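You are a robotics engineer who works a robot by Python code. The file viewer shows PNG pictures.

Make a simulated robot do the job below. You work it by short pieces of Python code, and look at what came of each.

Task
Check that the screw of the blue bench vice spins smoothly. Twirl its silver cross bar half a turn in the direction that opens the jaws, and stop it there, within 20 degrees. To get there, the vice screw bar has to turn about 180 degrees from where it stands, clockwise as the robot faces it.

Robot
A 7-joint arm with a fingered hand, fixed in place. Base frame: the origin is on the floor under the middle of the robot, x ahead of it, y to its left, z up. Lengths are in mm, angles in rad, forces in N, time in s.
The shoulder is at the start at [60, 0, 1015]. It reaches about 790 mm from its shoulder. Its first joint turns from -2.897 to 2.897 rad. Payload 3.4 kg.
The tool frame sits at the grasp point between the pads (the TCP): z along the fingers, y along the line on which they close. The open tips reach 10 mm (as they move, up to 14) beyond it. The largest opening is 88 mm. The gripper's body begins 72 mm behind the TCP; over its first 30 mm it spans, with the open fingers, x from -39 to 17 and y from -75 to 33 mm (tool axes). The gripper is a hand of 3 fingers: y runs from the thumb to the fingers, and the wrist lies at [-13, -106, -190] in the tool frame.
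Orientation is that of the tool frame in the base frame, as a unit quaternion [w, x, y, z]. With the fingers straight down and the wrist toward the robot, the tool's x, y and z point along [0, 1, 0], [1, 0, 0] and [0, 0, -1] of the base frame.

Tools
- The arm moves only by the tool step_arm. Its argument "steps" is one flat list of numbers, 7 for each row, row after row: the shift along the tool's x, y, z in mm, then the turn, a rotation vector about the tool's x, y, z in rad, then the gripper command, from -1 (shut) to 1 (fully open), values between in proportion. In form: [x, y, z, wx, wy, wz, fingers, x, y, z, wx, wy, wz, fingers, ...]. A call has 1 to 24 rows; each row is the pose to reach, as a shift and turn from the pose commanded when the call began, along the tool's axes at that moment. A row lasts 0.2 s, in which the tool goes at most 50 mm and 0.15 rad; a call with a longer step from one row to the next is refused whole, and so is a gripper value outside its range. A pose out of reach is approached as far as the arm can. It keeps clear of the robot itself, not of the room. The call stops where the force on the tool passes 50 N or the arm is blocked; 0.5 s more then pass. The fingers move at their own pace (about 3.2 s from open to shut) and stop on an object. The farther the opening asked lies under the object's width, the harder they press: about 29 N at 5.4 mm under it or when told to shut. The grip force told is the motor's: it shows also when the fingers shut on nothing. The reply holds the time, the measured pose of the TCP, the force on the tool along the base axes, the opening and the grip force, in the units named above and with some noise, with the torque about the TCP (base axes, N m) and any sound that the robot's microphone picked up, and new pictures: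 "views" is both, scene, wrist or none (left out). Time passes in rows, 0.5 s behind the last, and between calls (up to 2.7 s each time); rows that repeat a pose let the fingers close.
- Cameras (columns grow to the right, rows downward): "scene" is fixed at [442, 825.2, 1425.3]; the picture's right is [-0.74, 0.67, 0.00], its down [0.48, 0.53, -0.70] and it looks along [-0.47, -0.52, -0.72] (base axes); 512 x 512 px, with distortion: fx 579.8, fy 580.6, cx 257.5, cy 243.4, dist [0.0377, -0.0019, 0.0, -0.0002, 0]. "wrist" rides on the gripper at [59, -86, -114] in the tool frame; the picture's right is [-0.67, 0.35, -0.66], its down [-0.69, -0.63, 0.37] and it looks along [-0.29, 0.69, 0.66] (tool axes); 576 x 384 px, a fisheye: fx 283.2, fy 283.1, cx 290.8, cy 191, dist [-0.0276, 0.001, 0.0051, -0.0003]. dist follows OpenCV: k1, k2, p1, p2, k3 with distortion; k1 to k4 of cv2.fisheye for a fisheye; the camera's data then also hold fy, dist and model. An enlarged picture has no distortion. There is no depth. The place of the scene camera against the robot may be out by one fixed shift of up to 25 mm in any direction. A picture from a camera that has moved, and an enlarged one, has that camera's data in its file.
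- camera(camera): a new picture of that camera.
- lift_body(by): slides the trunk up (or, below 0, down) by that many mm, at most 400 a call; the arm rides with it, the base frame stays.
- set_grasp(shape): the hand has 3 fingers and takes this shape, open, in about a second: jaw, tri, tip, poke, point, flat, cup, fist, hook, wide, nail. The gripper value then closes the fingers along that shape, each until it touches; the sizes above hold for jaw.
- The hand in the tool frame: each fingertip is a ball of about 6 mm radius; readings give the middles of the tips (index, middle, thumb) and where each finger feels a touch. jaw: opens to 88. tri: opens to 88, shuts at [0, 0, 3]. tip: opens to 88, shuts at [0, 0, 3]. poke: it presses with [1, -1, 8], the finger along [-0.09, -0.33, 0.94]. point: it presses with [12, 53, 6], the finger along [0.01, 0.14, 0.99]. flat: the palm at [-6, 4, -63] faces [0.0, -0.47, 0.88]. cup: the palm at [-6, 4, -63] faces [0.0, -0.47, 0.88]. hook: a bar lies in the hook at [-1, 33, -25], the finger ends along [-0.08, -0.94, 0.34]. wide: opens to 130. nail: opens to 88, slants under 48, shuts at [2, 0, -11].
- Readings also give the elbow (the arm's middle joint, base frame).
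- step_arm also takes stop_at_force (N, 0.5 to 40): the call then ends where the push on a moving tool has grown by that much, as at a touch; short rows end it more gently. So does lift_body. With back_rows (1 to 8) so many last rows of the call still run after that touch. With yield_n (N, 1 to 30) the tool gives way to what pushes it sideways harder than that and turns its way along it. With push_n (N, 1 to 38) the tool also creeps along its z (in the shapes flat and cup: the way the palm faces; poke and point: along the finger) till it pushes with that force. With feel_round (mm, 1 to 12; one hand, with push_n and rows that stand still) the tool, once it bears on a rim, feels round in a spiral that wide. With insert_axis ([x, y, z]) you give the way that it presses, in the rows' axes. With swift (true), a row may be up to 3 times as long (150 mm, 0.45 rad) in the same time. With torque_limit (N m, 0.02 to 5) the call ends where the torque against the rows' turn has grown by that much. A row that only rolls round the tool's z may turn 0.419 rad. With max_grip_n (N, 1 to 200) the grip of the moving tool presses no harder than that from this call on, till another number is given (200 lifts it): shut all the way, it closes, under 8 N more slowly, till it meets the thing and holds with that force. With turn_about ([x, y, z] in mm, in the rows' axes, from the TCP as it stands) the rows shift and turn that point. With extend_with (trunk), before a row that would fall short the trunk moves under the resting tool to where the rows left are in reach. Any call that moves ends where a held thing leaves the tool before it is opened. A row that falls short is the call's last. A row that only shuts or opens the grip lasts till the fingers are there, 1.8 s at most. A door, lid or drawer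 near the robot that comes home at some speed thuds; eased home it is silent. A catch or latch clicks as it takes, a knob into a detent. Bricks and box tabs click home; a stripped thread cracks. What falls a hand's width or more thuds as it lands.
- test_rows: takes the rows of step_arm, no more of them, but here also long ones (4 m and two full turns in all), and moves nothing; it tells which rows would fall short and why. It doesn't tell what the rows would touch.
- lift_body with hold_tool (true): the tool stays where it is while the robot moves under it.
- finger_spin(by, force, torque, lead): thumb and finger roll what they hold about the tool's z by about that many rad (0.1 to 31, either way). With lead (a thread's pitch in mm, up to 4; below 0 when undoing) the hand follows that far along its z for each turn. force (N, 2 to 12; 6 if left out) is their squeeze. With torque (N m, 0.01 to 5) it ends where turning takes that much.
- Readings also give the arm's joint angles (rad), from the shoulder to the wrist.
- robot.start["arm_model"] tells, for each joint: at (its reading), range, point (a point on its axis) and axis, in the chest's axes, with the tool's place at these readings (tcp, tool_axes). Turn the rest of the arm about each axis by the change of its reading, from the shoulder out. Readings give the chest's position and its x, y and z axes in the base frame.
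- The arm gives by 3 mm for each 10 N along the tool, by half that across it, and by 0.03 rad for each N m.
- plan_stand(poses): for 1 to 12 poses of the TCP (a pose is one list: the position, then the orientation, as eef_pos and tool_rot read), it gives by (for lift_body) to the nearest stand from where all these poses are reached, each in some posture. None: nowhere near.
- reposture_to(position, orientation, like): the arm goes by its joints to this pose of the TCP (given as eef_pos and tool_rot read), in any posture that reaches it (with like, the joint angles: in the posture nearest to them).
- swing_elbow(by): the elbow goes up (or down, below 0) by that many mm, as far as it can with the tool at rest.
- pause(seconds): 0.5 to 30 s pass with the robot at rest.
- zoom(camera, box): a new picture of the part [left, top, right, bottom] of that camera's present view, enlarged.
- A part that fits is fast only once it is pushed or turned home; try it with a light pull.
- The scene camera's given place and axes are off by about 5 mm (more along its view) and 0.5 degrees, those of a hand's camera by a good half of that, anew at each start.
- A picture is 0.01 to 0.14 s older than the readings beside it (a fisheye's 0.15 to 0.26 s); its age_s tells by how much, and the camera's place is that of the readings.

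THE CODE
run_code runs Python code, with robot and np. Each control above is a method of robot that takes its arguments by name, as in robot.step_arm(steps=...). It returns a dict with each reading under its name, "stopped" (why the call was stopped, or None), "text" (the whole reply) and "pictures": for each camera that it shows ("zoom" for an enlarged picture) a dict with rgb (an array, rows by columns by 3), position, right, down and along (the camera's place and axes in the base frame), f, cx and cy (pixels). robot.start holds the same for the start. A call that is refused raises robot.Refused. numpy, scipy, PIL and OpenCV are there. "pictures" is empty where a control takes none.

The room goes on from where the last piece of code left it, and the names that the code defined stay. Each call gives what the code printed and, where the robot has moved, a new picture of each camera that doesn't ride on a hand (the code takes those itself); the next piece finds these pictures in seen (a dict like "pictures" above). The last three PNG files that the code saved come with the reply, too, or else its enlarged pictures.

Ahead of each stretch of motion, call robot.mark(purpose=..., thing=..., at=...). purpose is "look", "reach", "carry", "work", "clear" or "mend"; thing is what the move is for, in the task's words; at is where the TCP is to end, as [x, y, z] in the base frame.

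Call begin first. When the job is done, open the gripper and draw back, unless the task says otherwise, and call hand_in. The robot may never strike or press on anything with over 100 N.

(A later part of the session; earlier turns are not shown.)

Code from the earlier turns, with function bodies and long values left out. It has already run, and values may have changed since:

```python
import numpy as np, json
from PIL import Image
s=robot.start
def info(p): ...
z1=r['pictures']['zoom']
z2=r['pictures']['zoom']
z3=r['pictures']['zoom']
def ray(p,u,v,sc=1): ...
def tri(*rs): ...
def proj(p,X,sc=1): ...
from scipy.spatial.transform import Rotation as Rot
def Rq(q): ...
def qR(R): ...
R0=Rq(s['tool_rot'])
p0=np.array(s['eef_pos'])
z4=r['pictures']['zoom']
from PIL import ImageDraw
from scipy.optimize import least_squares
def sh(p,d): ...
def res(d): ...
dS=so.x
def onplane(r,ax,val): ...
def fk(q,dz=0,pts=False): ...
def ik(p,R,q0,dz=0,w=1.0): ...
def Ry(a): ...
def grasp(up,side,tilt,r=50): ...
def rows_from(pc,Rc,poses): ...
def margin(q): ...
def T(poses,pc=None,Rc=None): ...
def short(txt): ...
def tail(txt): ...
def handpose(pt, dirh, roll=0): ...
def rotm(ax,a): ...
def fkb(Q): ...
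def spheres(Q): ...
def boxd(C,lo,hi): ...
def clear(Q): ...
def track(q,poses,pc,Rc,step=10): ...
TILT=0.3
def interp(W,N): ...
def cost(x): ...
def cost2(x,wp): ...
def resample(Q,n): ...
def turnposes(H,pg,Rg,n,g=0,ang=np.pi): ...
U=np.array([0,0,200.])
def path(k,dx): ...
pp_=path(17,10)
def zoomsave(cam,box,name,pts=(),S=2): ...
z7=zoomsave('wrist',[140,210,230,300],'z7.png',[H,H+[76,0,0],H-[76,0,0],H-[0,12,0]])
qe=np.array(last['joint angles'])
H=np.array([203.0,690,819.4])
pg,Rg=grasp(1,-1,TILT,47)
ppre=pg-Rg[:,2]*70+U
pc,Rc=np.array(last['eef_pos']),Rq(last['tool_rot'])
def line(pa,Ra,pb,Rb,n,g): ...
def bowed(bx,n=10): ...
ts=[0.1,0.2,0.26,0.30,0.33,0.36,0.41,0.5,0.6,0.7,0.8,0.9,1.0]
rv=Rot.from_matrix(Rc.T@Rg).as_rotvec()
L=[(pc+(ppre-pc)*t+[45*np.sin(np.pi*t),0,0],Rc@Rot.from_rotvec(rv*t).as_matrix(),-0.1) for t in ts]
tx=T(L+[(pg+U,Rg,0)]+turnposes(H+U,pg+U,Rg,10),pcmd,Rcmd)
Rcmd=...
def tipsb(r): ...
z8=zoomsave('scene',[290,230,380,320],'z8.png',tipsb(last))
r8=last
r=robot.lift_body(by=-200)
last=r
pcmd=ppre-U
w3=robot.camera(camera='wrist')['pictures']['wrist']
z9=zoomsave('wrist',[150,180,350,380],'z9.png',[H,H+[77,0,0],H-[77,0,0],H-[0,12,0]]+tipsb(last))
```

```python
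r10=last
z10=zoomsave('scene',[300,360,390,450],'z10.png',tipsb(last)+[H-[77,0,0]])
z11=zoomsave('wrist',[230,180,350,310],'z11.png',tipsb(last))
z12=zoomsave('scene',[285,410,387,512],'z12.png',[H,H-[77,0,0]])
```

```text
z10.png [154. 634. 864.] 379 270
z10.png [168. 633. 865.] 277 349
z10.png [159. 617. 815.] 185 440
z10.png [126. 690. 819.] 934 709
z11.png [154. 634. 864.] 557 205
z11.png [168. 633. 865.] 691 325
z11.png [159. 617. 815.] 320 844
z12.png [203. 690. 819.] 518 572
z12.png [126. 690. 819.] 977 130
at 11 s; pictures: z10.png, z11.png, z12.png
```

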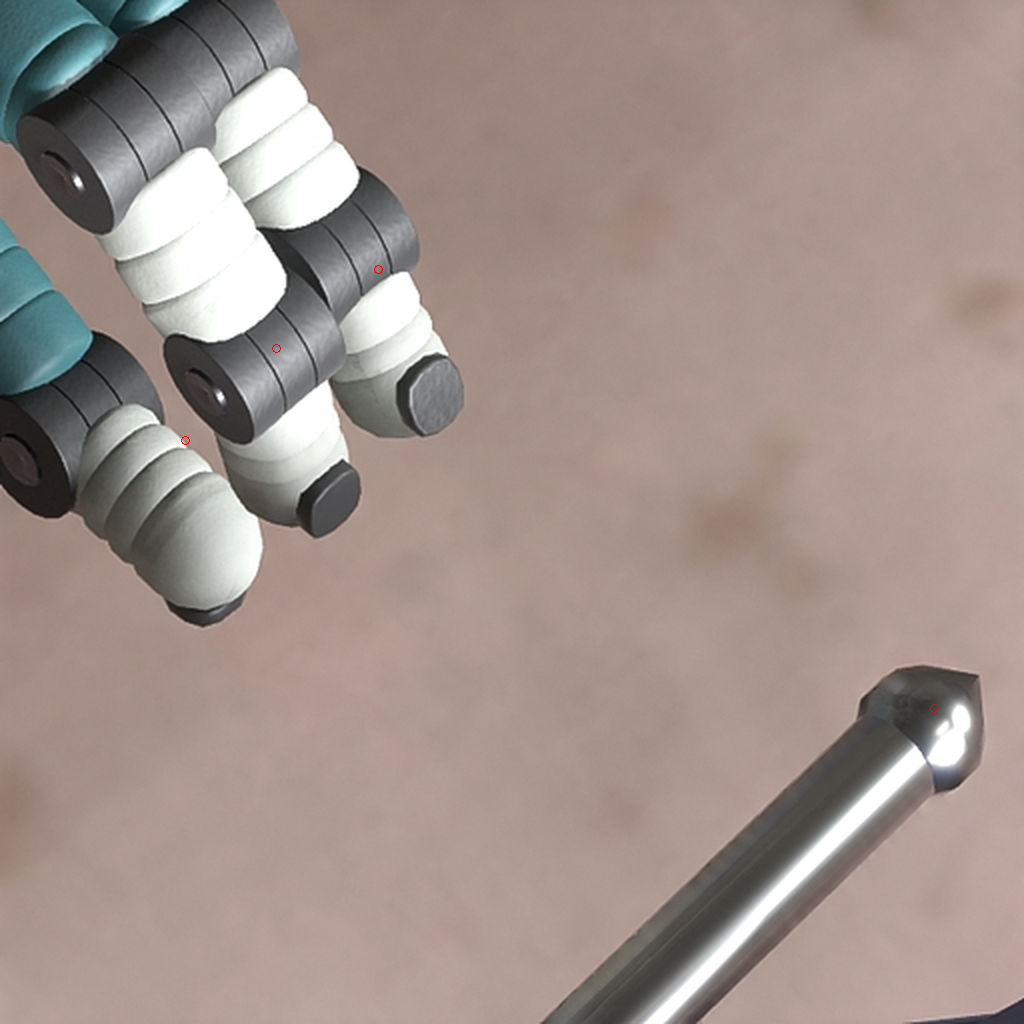

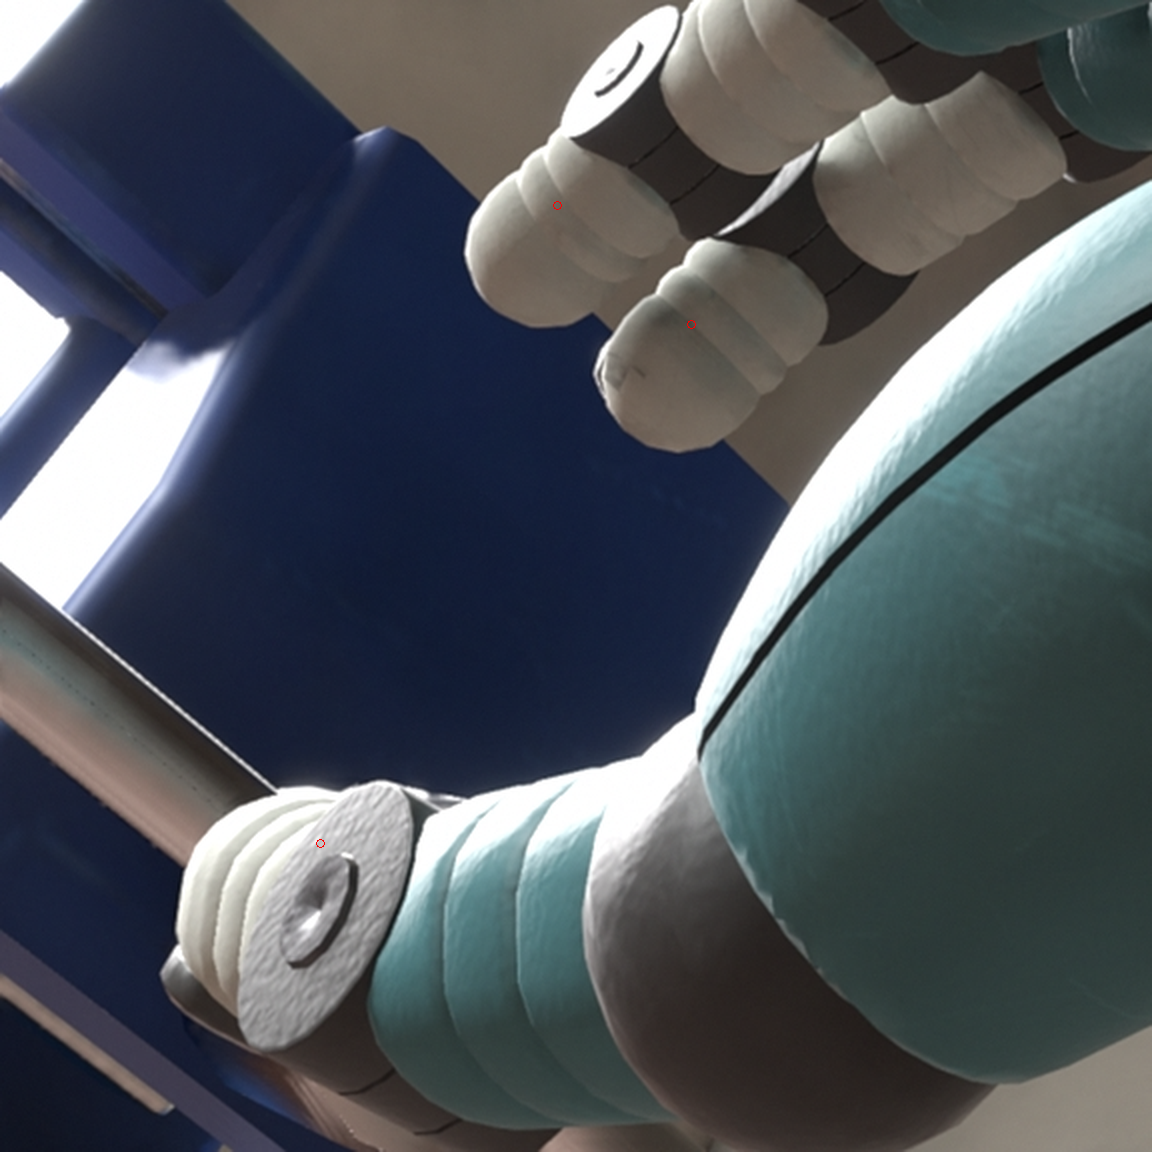

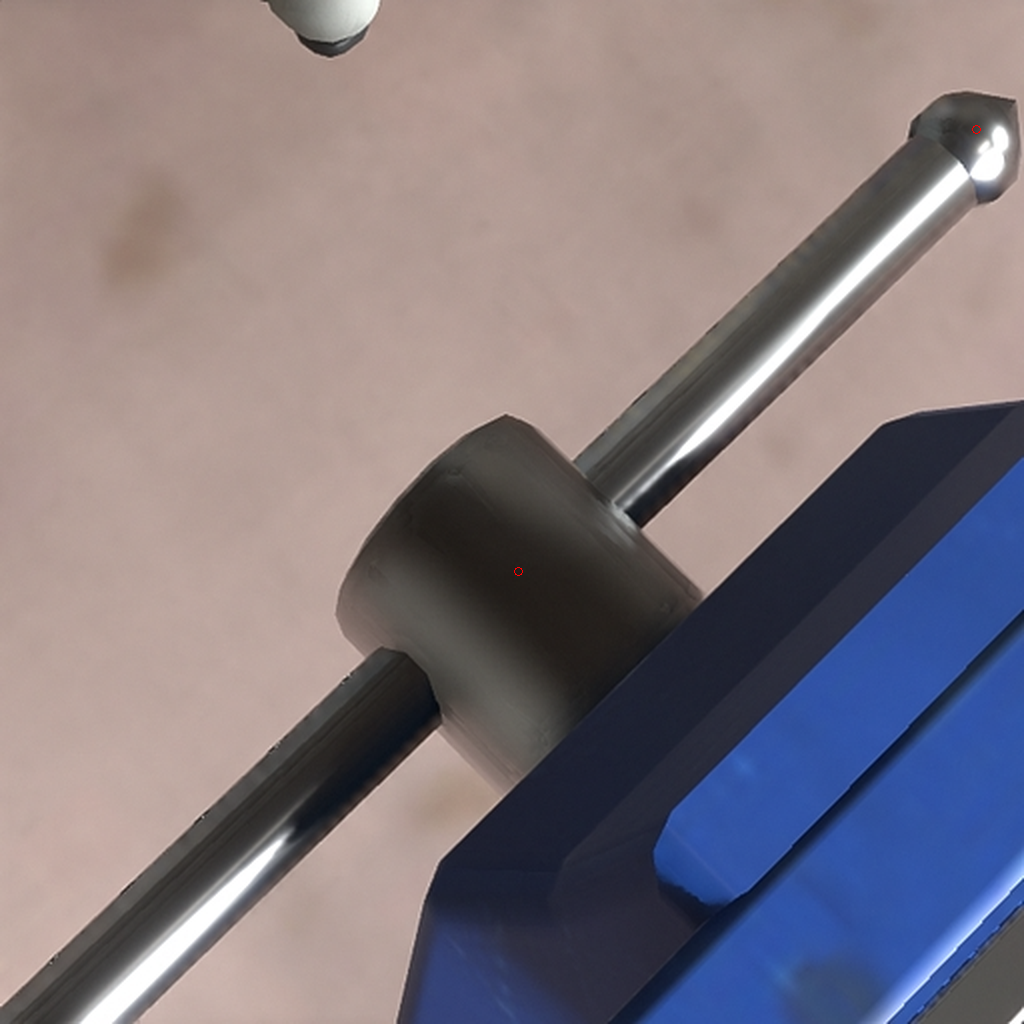

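```python
# obs: (picture, kind, pose id, point, (u,v), sigma mm)
un=lambda z: sh(z,-dS)
poseR={0:R0,1:Rq([-0.119,0.21,0.933,0.267]),2:Rq(r8['tool_rot']),3:Rq(r10['tool_rot'])}
poseP={0:p0,1:np.array([123.5,321,1237.4]),2:np.array(r8['eef_pos']),3:np.array(r10['eef_pos'])}
ft={0:s['fingertips'],2:r8['fingertips'],3:r10['fingertips']}
O=[(z4,'s',0,0,(291,648),.7),(z4,'s',0,2,(812,385),.7),
(un(z8),'s',2,2,(491,812),.6),(un(z8),'s',2,1,(620,590),.7),(un(z8),'s',2,0,(757,497),.7),
(un(z10),'s',3,2,(200,548),.6),(un(z10),'s',3,1,(288,468),.7),(un(z10),'s',3,0,(392,380),.7),(un(z10),'s',3,'bl',(921,727),.5),(un(z10),'s',3,'tl',(979,675),.4),(un(z12),'s',3,'h',(503,588),.6),
(z11,'w',3,0,(542,255),.7),(z11,'w',3,1,(675,378),.7),(z11,'w',3,2,(275,890),1.5),
(z9,'w',3,'bl',(386,224),.5),(z9,'w',3,'tl',(342,186),.4),(z9,'w',3,'br',(1010,738),.6),
(z7,'w',1,'bl',(269,714),.6),(z7,'w',1,'tl',(224,710),.5),(z7,'w',1,'br',(968,791),.6),(z7,'w',1,'tr',(1000,794),.5),(z7,'w',1,'f',(635,793),.6),
(z1,'w',0,'bl',(395,505),.8),(z1,'w',0,'br',(928,508),1),(z1,'w',0,'f',(737,543),.6),
(z3,'s',0,'a',(675,660),1),(z2,'w',0,'a',(412,380),1),(z7,'w',1,'a',(428,280),1),
(z3,'s',0,'b',(555,730),1),(z2,'w',0,'b',(510,415),1.5),(z7,'w',1,'b',(586,337),1),(z9,'w',3,'b',(718,73),1.5),
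(z3,'s',0,'c',(333,950),1),(z2,'w',0,'c',(641,455),1.5),(z7,'w',1,'c',(914,393),1),
(z3,'s',0,'d',(866,820),1),(z2,'w',0,'d',(296,264),1),(z7,'w',1,'d',(442,147),1)]
def unpack(x):
    Hh=x[0:3];u=np.array([1,x[3],x[4]]);u/=np.linalg.norm(u)
    return dict(h=Hh,bl=Hh-u*x[5],br=Hh+u*x[5],tl=Hh-u*x[6],tr=Hh+u*x[6],f=x[7:10],a=x[10:13],b=x[13:16],c=x[16:19],d=x[19:22])
def camfix(z,kind,pid,x):
    z=dict(z)
    if kind=='s': dR=Rot.from_rotvec(x[25:28]).as_matrix();z['position']=z['position']+x[22:25]
    else:
        Rp=poseR[pid];dR=Rot.from_rotvec(Rp@x[31:34]).as_matrix();z['position']=z['position']+Rp@x[28:31]
        if pid<3:
            e=x[34+6*pid:40+6*pid];E=Rot.from_rotvec(e[3:]).as_matrix();dR=E@dR;z['position']=poseP[pid]+e[:3]+E@(z['position']-poseP[pid])
    for k in('right','down','along'): z[k]=dR@z[k]
    return z
def ba(x):
    pts=unpack(x);out=[]
    for z,kind,pid,pt,uv,sg in O:
        zc=camfix(z,kind,pid,x)
        X=pts[pt] if isinstance(pt,str) else poseP[pid]+poseR[pid]@np.array(ft[pid][pt])+(x[34+6*pid:37+6*pid] if pid<3 else 0)
        o,d=ray(zc,*uv,2);out+=list(np.cross(X-o,d)/sg)
    pr=np.r_[x[22:25]/15,x[25:28]/0.009,x[28:31]/3,x[31:34]/0.005,x[34:37]/3,x[37:40]/.006,x[40:43]/3,x[43:46]/.006,x[46:49]/.7,x[49:52]/.002]
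    return np.r_[out,pr]
x0=np.r_[H,0,0,77,85,H-[0,12,0],134,742,898,169,735,900,242,734,897,134,793,897,dS,np.zeros(27)]
so=least_squares(ba,x0,x_scale='jac');xb=so.x;print(so.cost)
cov=np.linalg.inv(so.jac.T@so.jac);print('H',xb[:3],np.sqrt(np.diag(cov))[:5],'dir',xb[3:5],xb[5:7])
for k,v in unpack(xb).items(): print(k,v)
print(xb[22:].reshape(-1,3));print(np.linalg.norm(so.fun[:3*len(O)].reshape(-1,3),axis=1).round(1))
```

```text
8.589907332726684
H [200.041 681.862 827.375] [0.588 0.695 0.8   0.006 0.005] dir [-0.002  0.003] [75.404 83.882]
h [200.041 681.862 827.375]
bl [124.638 681.994 827.149]
br [275.444 681.73  827.601]
tl [116.159 682.008 827.123]
tr [283.922 681.716 827.626]
f [199.046 669.656 828.622]
a [130.034 732.956 905.119]
b [163.43  725.275 904.558]
c [236.265 725.119 904.529]
d [129.566 782.823 903.859]
[[-10.677  -2.43   11.329]
 [ -0.002  -0.005   0.003]
 [  1.172   3.486  -1.213]
 [ -0.     -0.      0.001]
 [ -1.584  -1.299   0.268]
 [ -0.002  -0.      0.   ]
 [ -0.469  -1.435  -0.801]
 [ -0.003   0.004  -0.001]
 [  0.007   0.074  -0.056]
 [  0.      0.      0.   ]]
[0.6 0.6 0.4 0.6 0.1 0.5 0.4 0.4 0.2 0.4 0.2 0.4 0.7 1.1 0.2 0.4 0.3 0.3
 0.1 0.7 0.4 0.2 0.7 0.6 0.2 0.3 0.2 0.4 0.3 1.6 0.7 0.8 0.6 1.  0.3 0.4
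 0.3 0.3]
at 11 s; pictures: none, as the robot has not moved
```

```python
H=np.array([199.8,681.9,827.5]);pg,Rg=grasp(1,-1,TILT,47)
pc=np.array(last['eef_pos'])
L=[(pg-Rg[:,2]*d,Rg,-0.1) for d in (42,20,7,0)]
robot.mark(purpose='reach',thing='silver cross bar of the vice',at=[float(x) for x in pg])
r=robot.step_arm(steps=rows_from(pc,Rg,L));print(r['text']);last=r;print(pg)
def zs(cam,box,name,pts=(),S=2):
    z=camfix(robot.zoom(camera=cam,box=box)['pictures']['zoom'],cam[0],3,xb) if cam=='scene' else None
    if z is None:
        poseR[9]=Rq(last['tool_rot']);z=camfix(robot.zoom(camera=cam,box=box)['pictures']['zoom'],'w',9,xb)
    im=Image.fromarray(z['rgb']).resize((z['rgb'].shape[1]*S,z['rgb'].shape[0]*S),Image.LANCZOS);d=ImageDraw.Draw(im)
    for X in pts:
        u,v=proj(z,X,S);print(name,np.round(X),round(u),round(v));d.ellipse([u-4,v-4,u+4,v+4],outline='red')
    im.save(name);return z
BP=[H,H-[75.4,0,0],H+[75.4,0,0]]
z13=zs('scene',[300,400,400,500],'a.png',tipsb(last)+BP)
z14=zs('wrist',[180,150,410,384],'b.png',tipsb(last)+BP)
zj0=zs('scene',[400,415,486,501],'c.png')
```

```text
t: 12.1
eef_pos: [152.4, 680.0, 826.6]
tool_rot: [0.001, 0.002, 0.806, 0.592]
force: [0.1, -0.1, 0.2]
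ft_torque: [0.01, -0.04, -0.01]
grip_width: 38.5
gripper_force: 0.0
shape: jaw
fingertips: [[5.4, 25.6, 3.9], [-8.8, 26.1, 3.3], [-0.1, -25.9, 2.6]]
joint angles: [-1.295, 0.869, 0.08, 1.408, -0.262, -1.059, 0.148]
elbow: [119.0, 216.6, 958.3]
joints allow a turn about the tool's z of: [5.934, -3.491]
trunk travel left (down, up): [-288.0, 302.0]
chest position: [-0.7, 0.7, 816.4]
chest axes: [[1.0, 0.0, 0.0007], [0.0, 1.0, -0.0016], [-0.0007, 0.0016, 1.0]]
[152.8 681.9 827.5]
a.png [147. 691. 850.] 795 344
a.png [161. 691. 851.] 702 425
a.png [152. 675. 801.] 584 472
a.png [200. 682. 828.] 361 700
a.png [124. 682. 828.] 833 247
a.png [275. 682. 828.] -167 1207
b.png [147. 691. 850.] 539 260
b.png [161. 691. 851.] 602 315
b.png [152. 675. 801.] 427 573
b.png [200. 682. 828.] 725 592
b.png [124. 682. 828.] 370 266
b.png [275. 682. 828.] 997 842
at 12 s; pictures: scene, a.png, b.png, c.png
```

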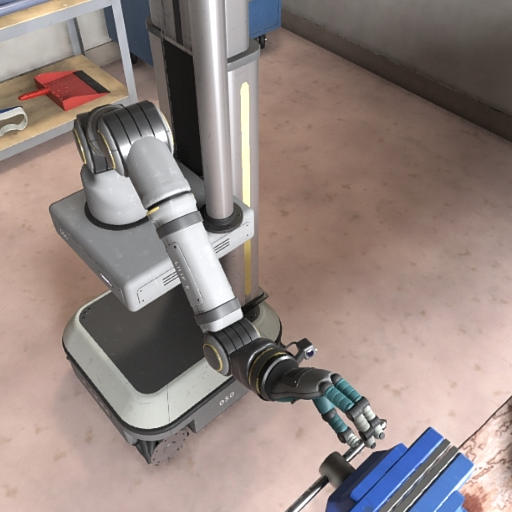

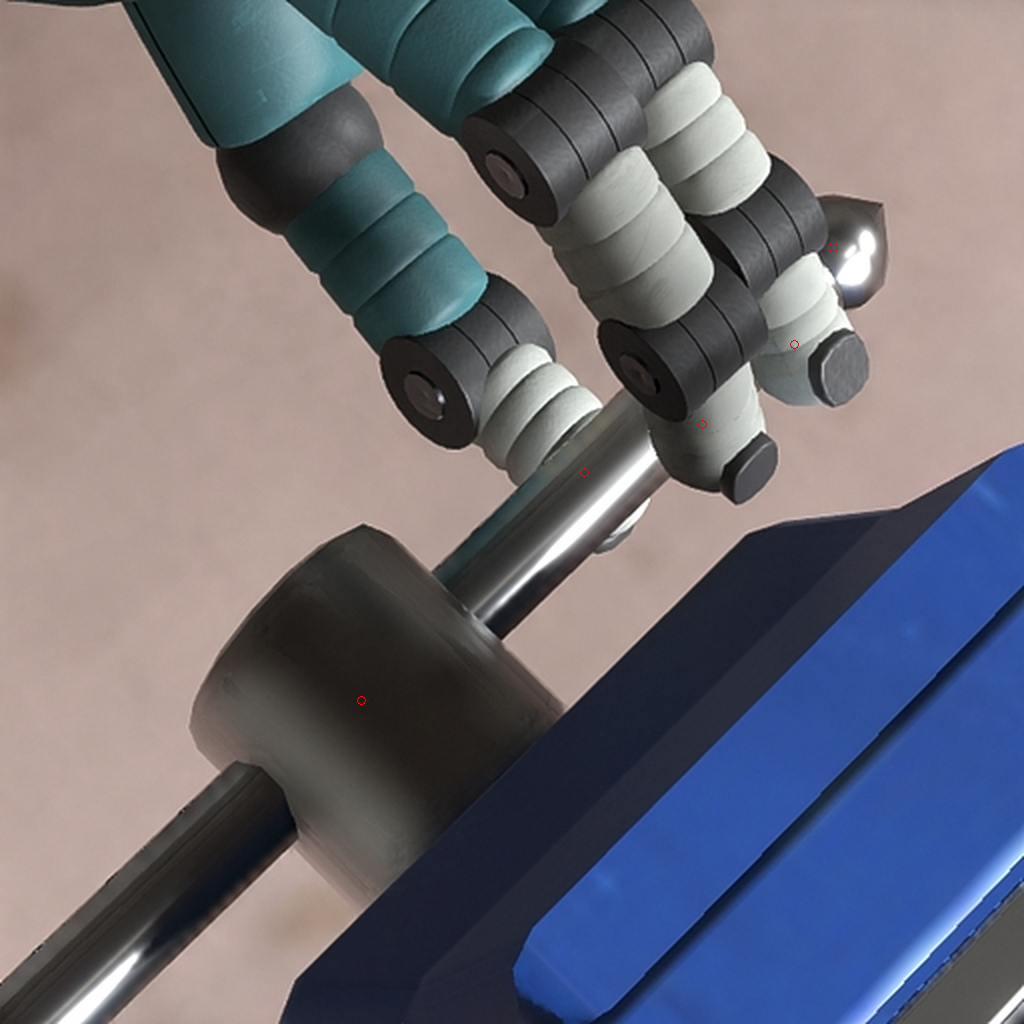

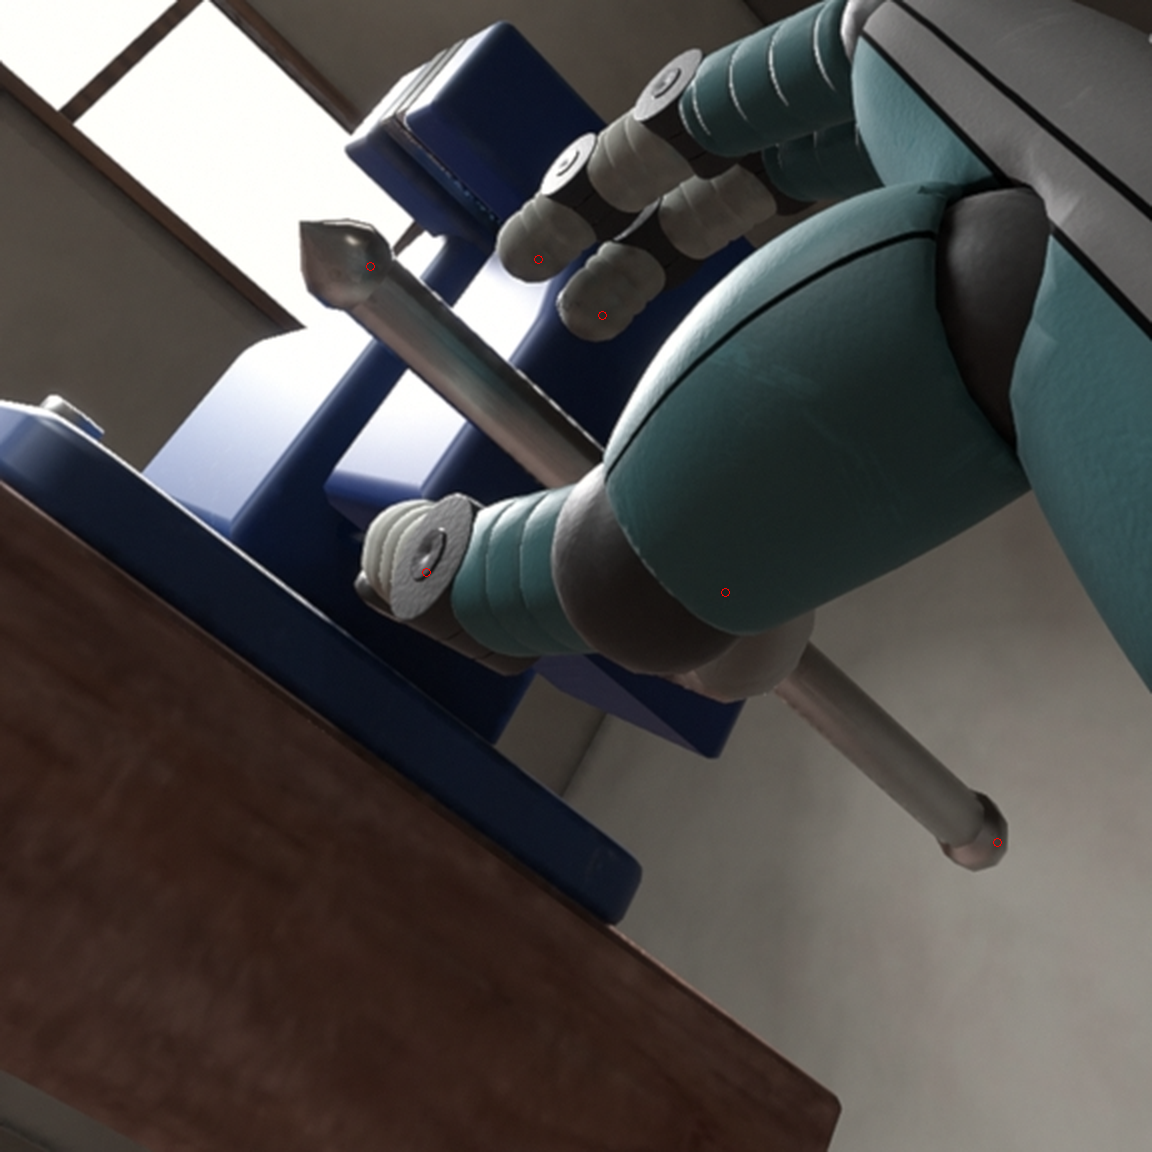

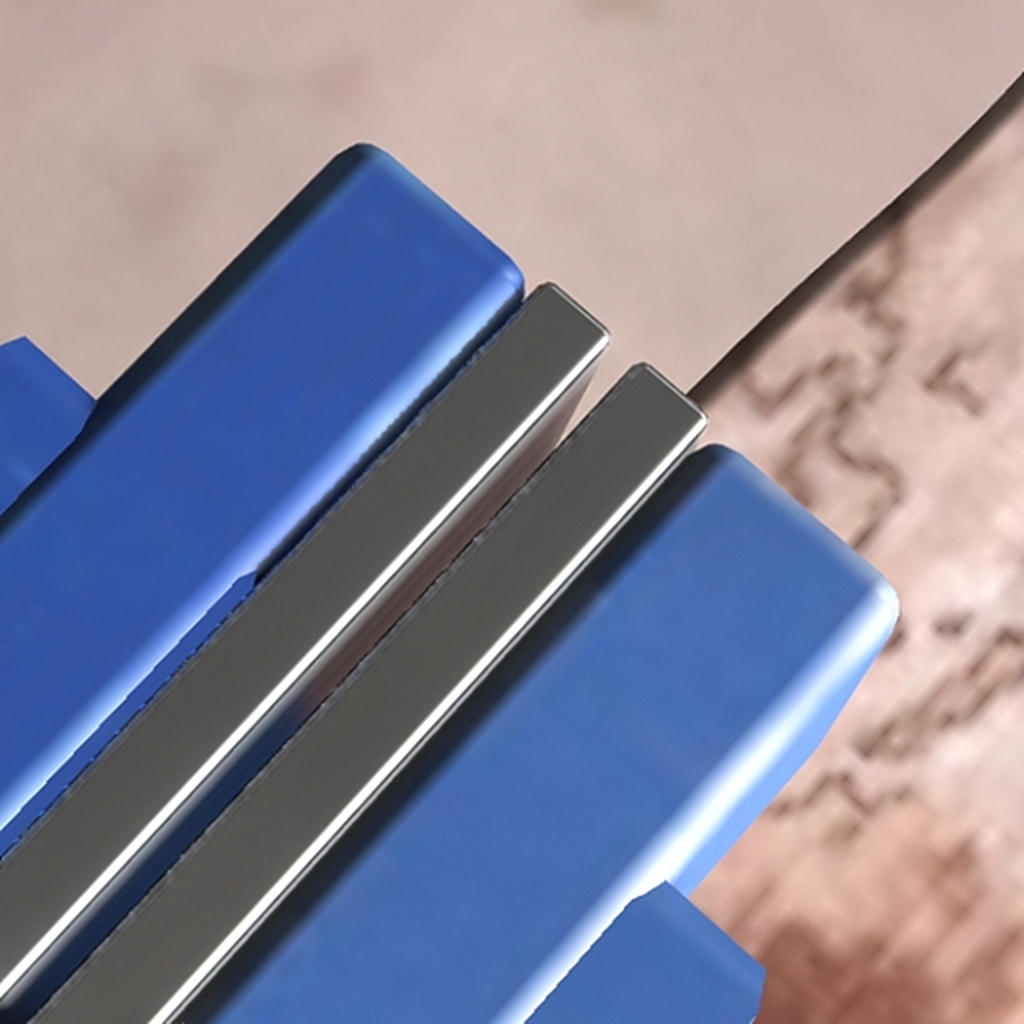

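```python
robot.mark(purpose='reach',thing='silver cross bar of the vice',at=[float(x) for x in pg])
r=robot.step_arm(steps=[0,0,0,0,0,0,-1],max_grip_n=20);print(r['text']);last=r
z15=zs('scene',[300,400,400,500],'a.png',tipsb(last)+BP)
z16=zs('wrist',[180,150,410,384],'b.png',tipsb(last)+BP)
print(T(turnposes(H,pg,Rg,24,-1),pg,Rg))
```

```text
t: 14.0
eef_pos: [153.0, 683.0, 826.6]
tool_rot: [0.0, 0.003, 0.805, 0.593]
force: [1.3, 6.1, 1.3]
mean force: [0.17, 1.22, 0.71]
ft_torque: [0.02, 0.08, -0.03]
grip_width: 1.8
gripper_force: 19.6
shape: jaw
fingertips: [[6.2, 6.3, 5.3], [-9.1, 8.8, 3.5], [0.9, -9.2, 2.1]]
touch: [[6.9, 5.0, 1.0], [-9.0, 4.7, 0.9], [1.3, -5.6, 1.3]]
joint angles: [-1.295, 0.876, 0.08, 1.398, -0.26, -1.058, 0.15]
elbow: [117.5, 214.7, 955.5]
joints allow a turn about the tool's z of: [5.934, -3.491]
trunk travel left (down, up): [-288.0, 302.0]
chest position: [-1.1, 1.8, 815.4]
chest axes: [[1.0, 0.0, 0.0006], [0.0, 1.0, -0.0021], [-0.0006, 0.0021, 1.0]]
a.png [147. 690. 831.] 760 415
a.png [162. 689. 834.] 661 488
a.png [152. 682. 817.] 657 453
a.png [200. 682. 828.] 361 700
a.png [124. 682. 828.] 833 247
a.png [275. 682. 828.] -167 1207
b.png [147. 690. 831.] 477 343
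b.png [162. 689. 834.] 562 393
b.png [152. 682. 817.] 473 448
b.png [200. 682. 828.] 731 584
b.png [124. 682. 828.] 372 253
b.png [275. 682. 828.] 1005 837
every row is in reach
at 14 s; pictures: scene, a.png, b.png
```

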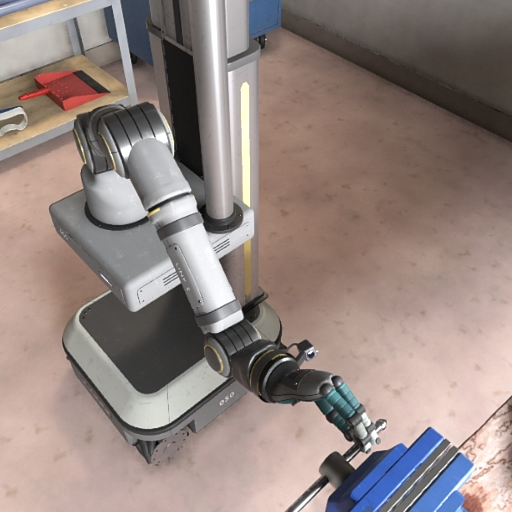

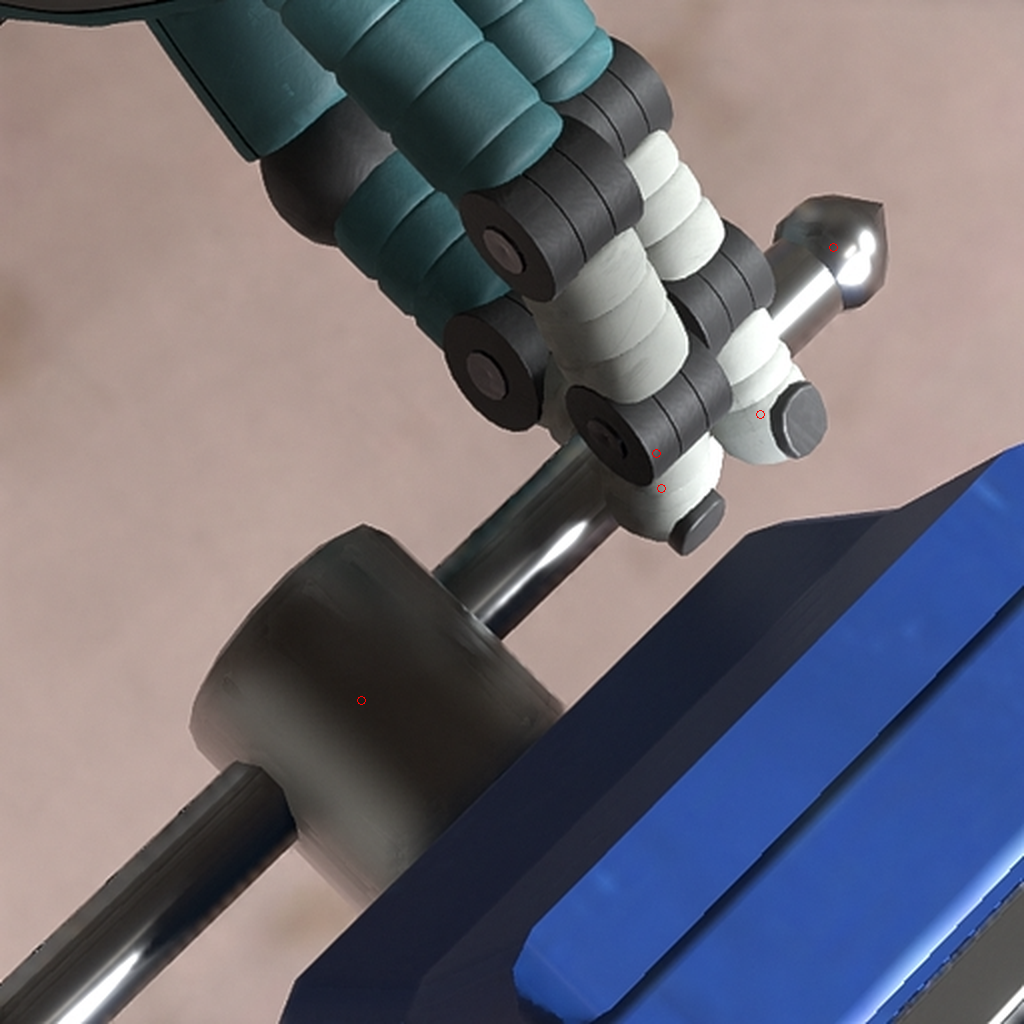

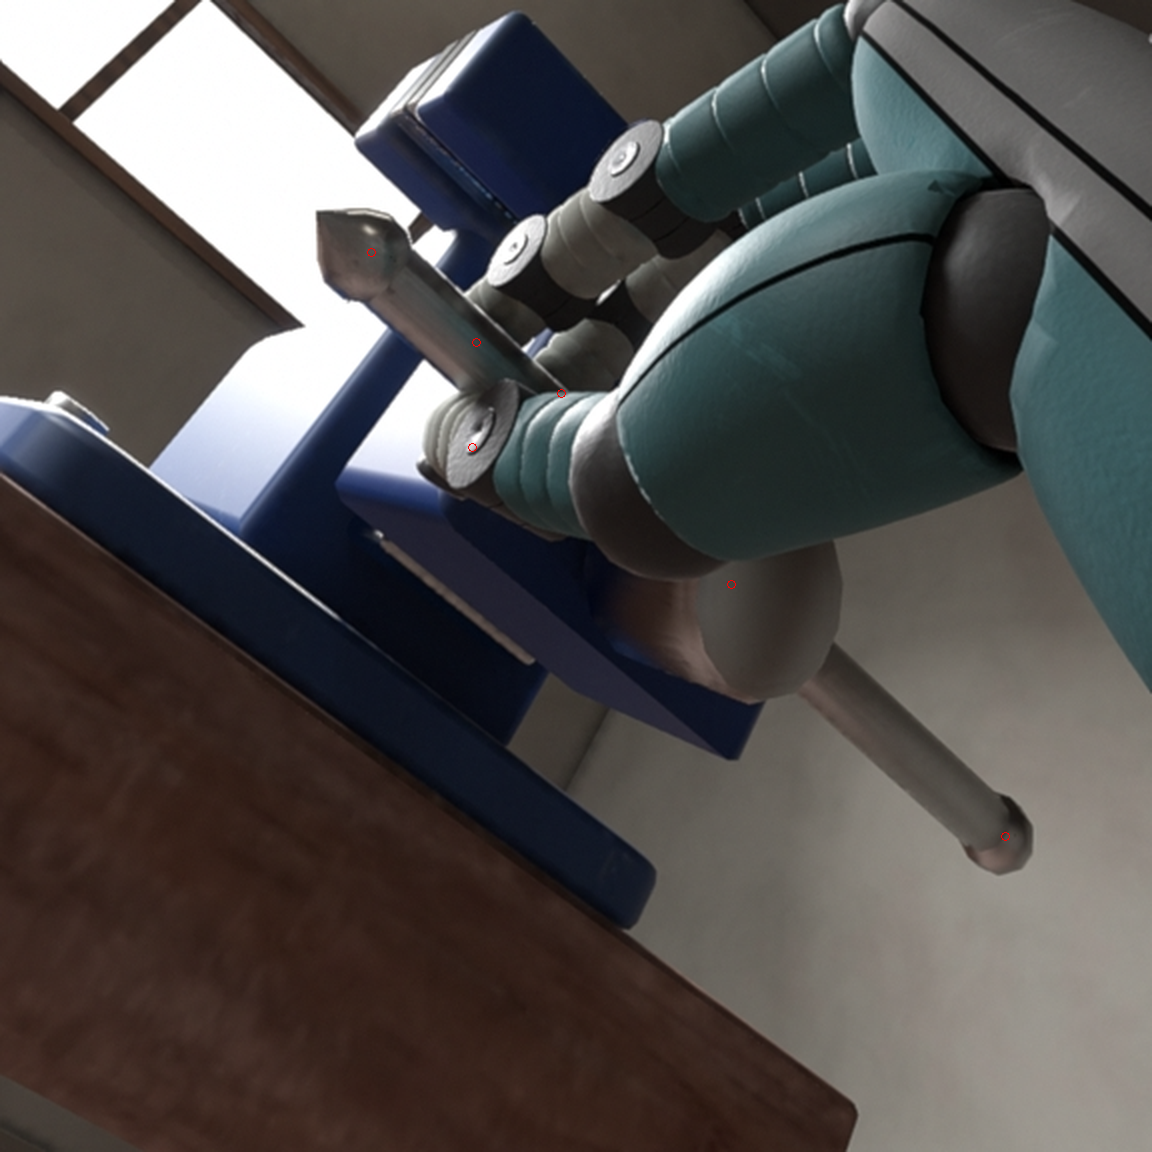

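```python
TP=turnposes(H,pg,Rg,24,-1)
robot.mark(purpose='work',thing='silver cross bar of the vice',at=[float(x) for x in TP[-1][0]])
r=robot.step_arm(steps=rows_from(pg,Rg,TP),stop_at_force=28);print(r['text']);last=r
print('turned',np.degrees(Rot.from_matrix(Rq(r['tool_rot'])@Rg.T).as_rotvec()),TP[-1][0])
z17=zs('scene',[272,372,412,512],'a.png',tipsb(last)+BP)
z18=zs('wrist',[180,150,410,384],'b.png',tipsb(last)+BP)
zj1=zs('scene',[400,415,486,501],'c.png')
```

```text
t: 20.6
eef_pos: [247.9, 681.9, 826.9]
tool_rot: [0.805, -0.594, 0.001, -0.004]
force: [1.4, 0.8, 0.9]
ft_torque: [0.03, 0.01, 0.0]
grip_width: 0.5
gripper_force: 20.4
shape: jaw
fingertips: [[5.2, 5.2, 3.7], [-9.5, 6.6, 3.8], [-0.7, -9.1, 1.7]]
touch: [[5.0, 2.6, -0.3], [-10.6, 3.0, 0.1], [-0.5, -6.0, 0.2]]
joint angles: [-0.735, 0.925, 0.808, 1.258, 0.897, 0.01, 1.578]
elbow: [207.7, 165.5, 953.2]
joints allow a turn about the tool's z of: [1.571, -2.793]
trunk travel left (down, up): [-288.0, 302.0]
chest position: [-0.1, 1.8, 814.0]
chest axes: [[1.0, 0.0, 0.0004], [0.0, 1.0, -0.0015], [-0.0004, 0.0015, 1.0]]
turned [  0.685 179.819  -0.055] [246.8 681.9 827.5]
a.png [253. 687. 823.] 224 997
a.png [238. 688. 822.] 300 932
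a.png [247. 681. 836.] 228 899
a.png [200. 682. 828.] 462 705
a.png [124. 682. 828.] 800 382
a.png [275. 682. 828.] 85 1068
b.png [253. 687. 823.] 474 359
b.png [238. 688. 822.] 546 415
b.png [247. 681. 836.] 471 463
b.png [200. 682. 828.] 717 607
b.png [124. 682. 828.] 994 861
b.png [275. 682. 828.] 357 277
at 21 s; pictures: scene, a.png, b.png, c.png
```

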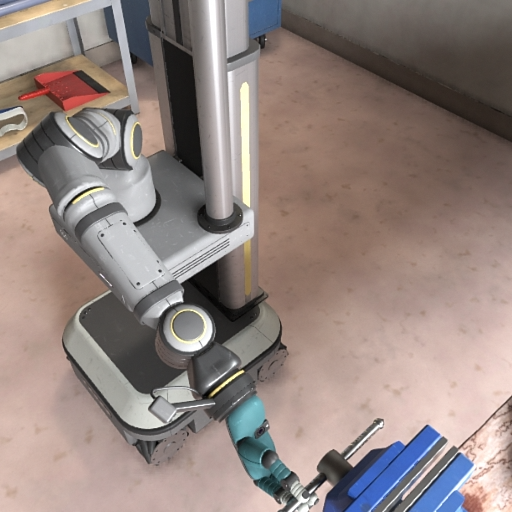

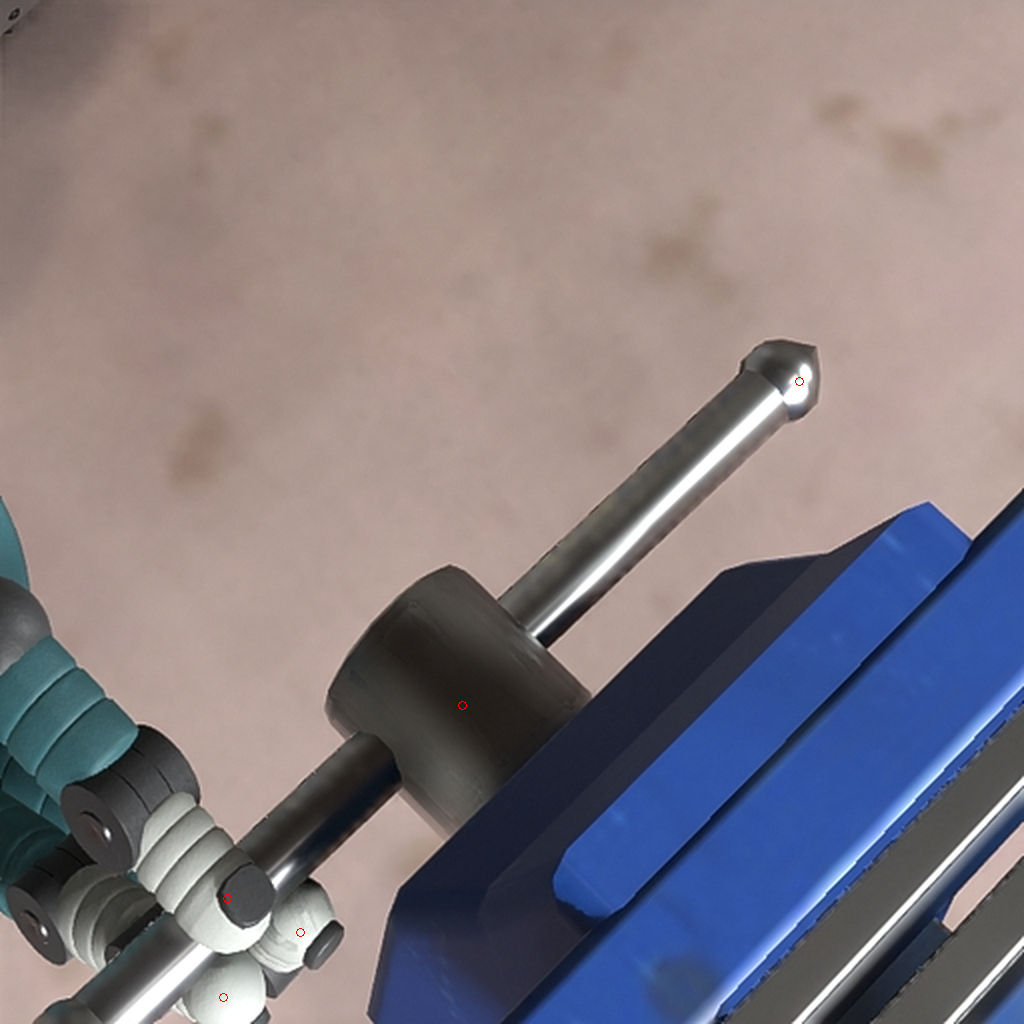

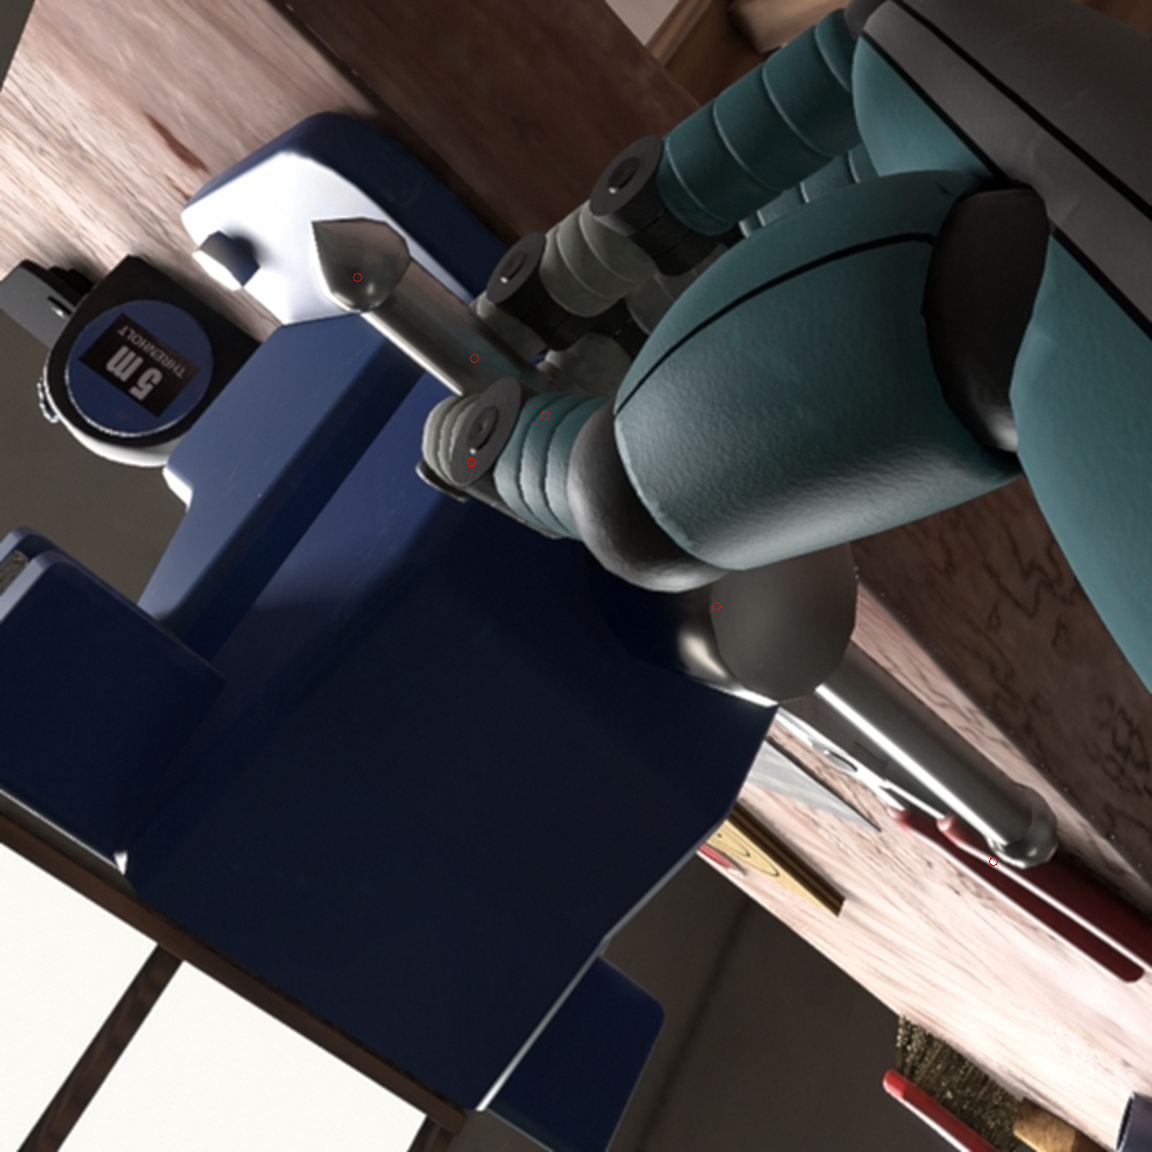

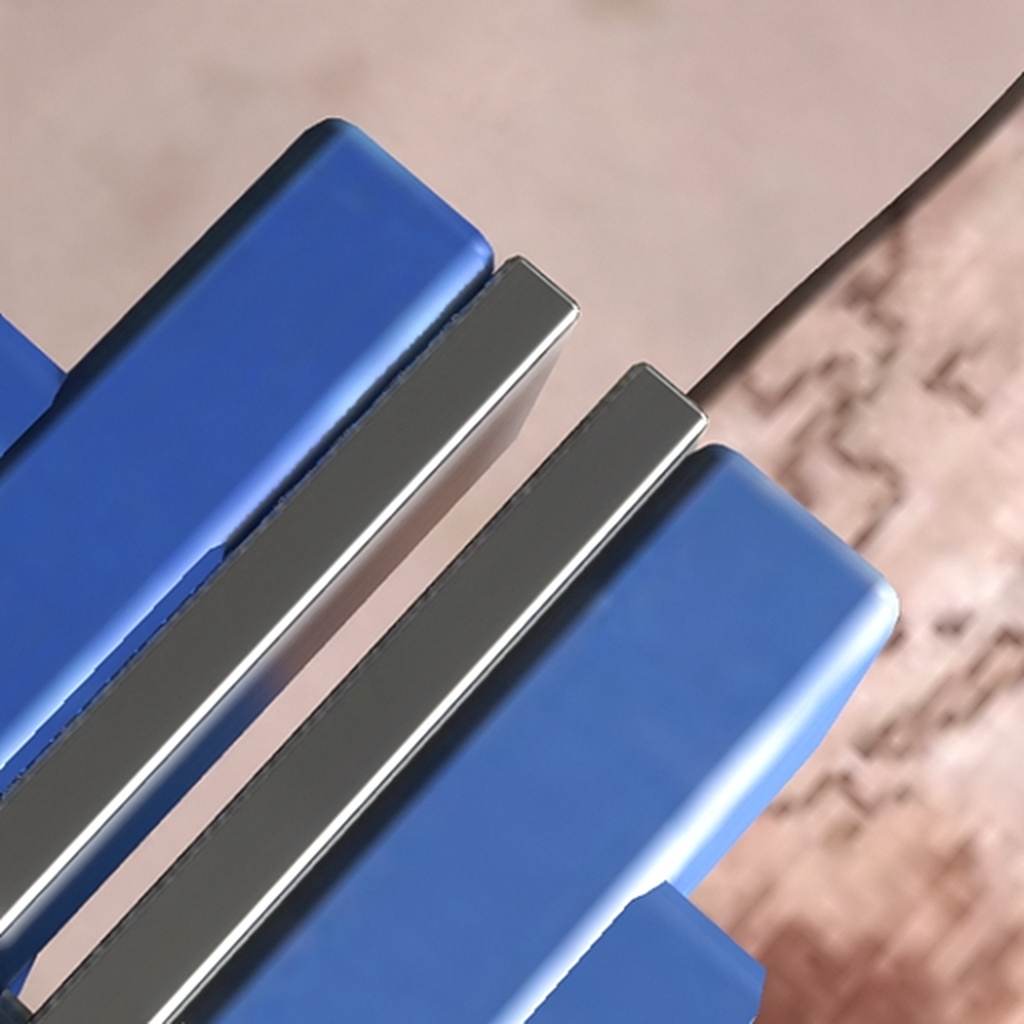

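```python
pe,Re,_=TP[-1]
back=np.array([0,-1.,0])-Re[:,2];back/=np.linalg.norm(back)
L=[(pe,Re,-0.1)]+[(pe+back*d,Re,g) for d,g in ((10,0),(25,0.3),(45,1),(65,1),(85,1),(100,1),(110,1))]
tx=T(L,pe,Re);print(tx)
Qt=track(np.array(last['joint angles']),[(p+U,R) for p,R,g in L],pe+U,Re);tr=np.abs(np.diff(Qt,axis=0)).sum(0);print(tr)
if 'every' in tx and tr.max()<1.2:
    robot.mark(purpose='clear',thing='silver cross bar of the vice',at=[float(x) for x in L[-1][0]])
    r=robot.step_arm(steps=rows_from(pe,Re,L));print(r['text']);last=r
    BP2=[b-[0,3.5,0] for b in BP]
    z19=zs('scene',[272,372,412,512],'a.png',BP2)
    z20=zs('wrist',[130,150,360,384],'b.png',BP2)
```

```text
every row is in reach
[0.604 0.122 0.539 0.595 0.293 0.266 0.085]
t: 23.8
eef_pos: [245.3, 573.5, 810.0]
tool_rot: [0.804, -0.594, -0.001, -0.003]
force: [-0.1, 0.8, -0.2]
ft_torque: [0.01, -0.01, -0.02]
grip_width: 85.9
gripper_force: 0.0
shape: jaw
fingertips: [[4.9, 49.5, 2.2], [-9.4, 48.6, 3.5], [0.0, -50.5, 1.3]]
joint angles: [-0.133, 1.038, 1.347, 1.845, 0.607, -0.258, 1.529]
elbow: [284.7, 59.8, 942.2]
joints allow a turn about the tool's z of: [3.316, -5.934]
trunk travel left (down, up): [-288.0, 302.0]
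chest position: [-0.1, 1.5, 814.1]
chest axes: [[1.0, 0.0, 0.0003], [0.0, 1.0, -0.001], [-0.0003, 0.001, 1.0]]
a.png [200. 678. 828.] 445 688
a.png [124. 678. 828.] 782 366
a.png [275. 678. 828.] 67 1048
b.png [200. 678. 828.] 667 555
b.png [124. 678. 828.] 874 723
b.png [275. 678. 828.] 420 355
at 24 s; pictures: scene, a.png, b.png
```

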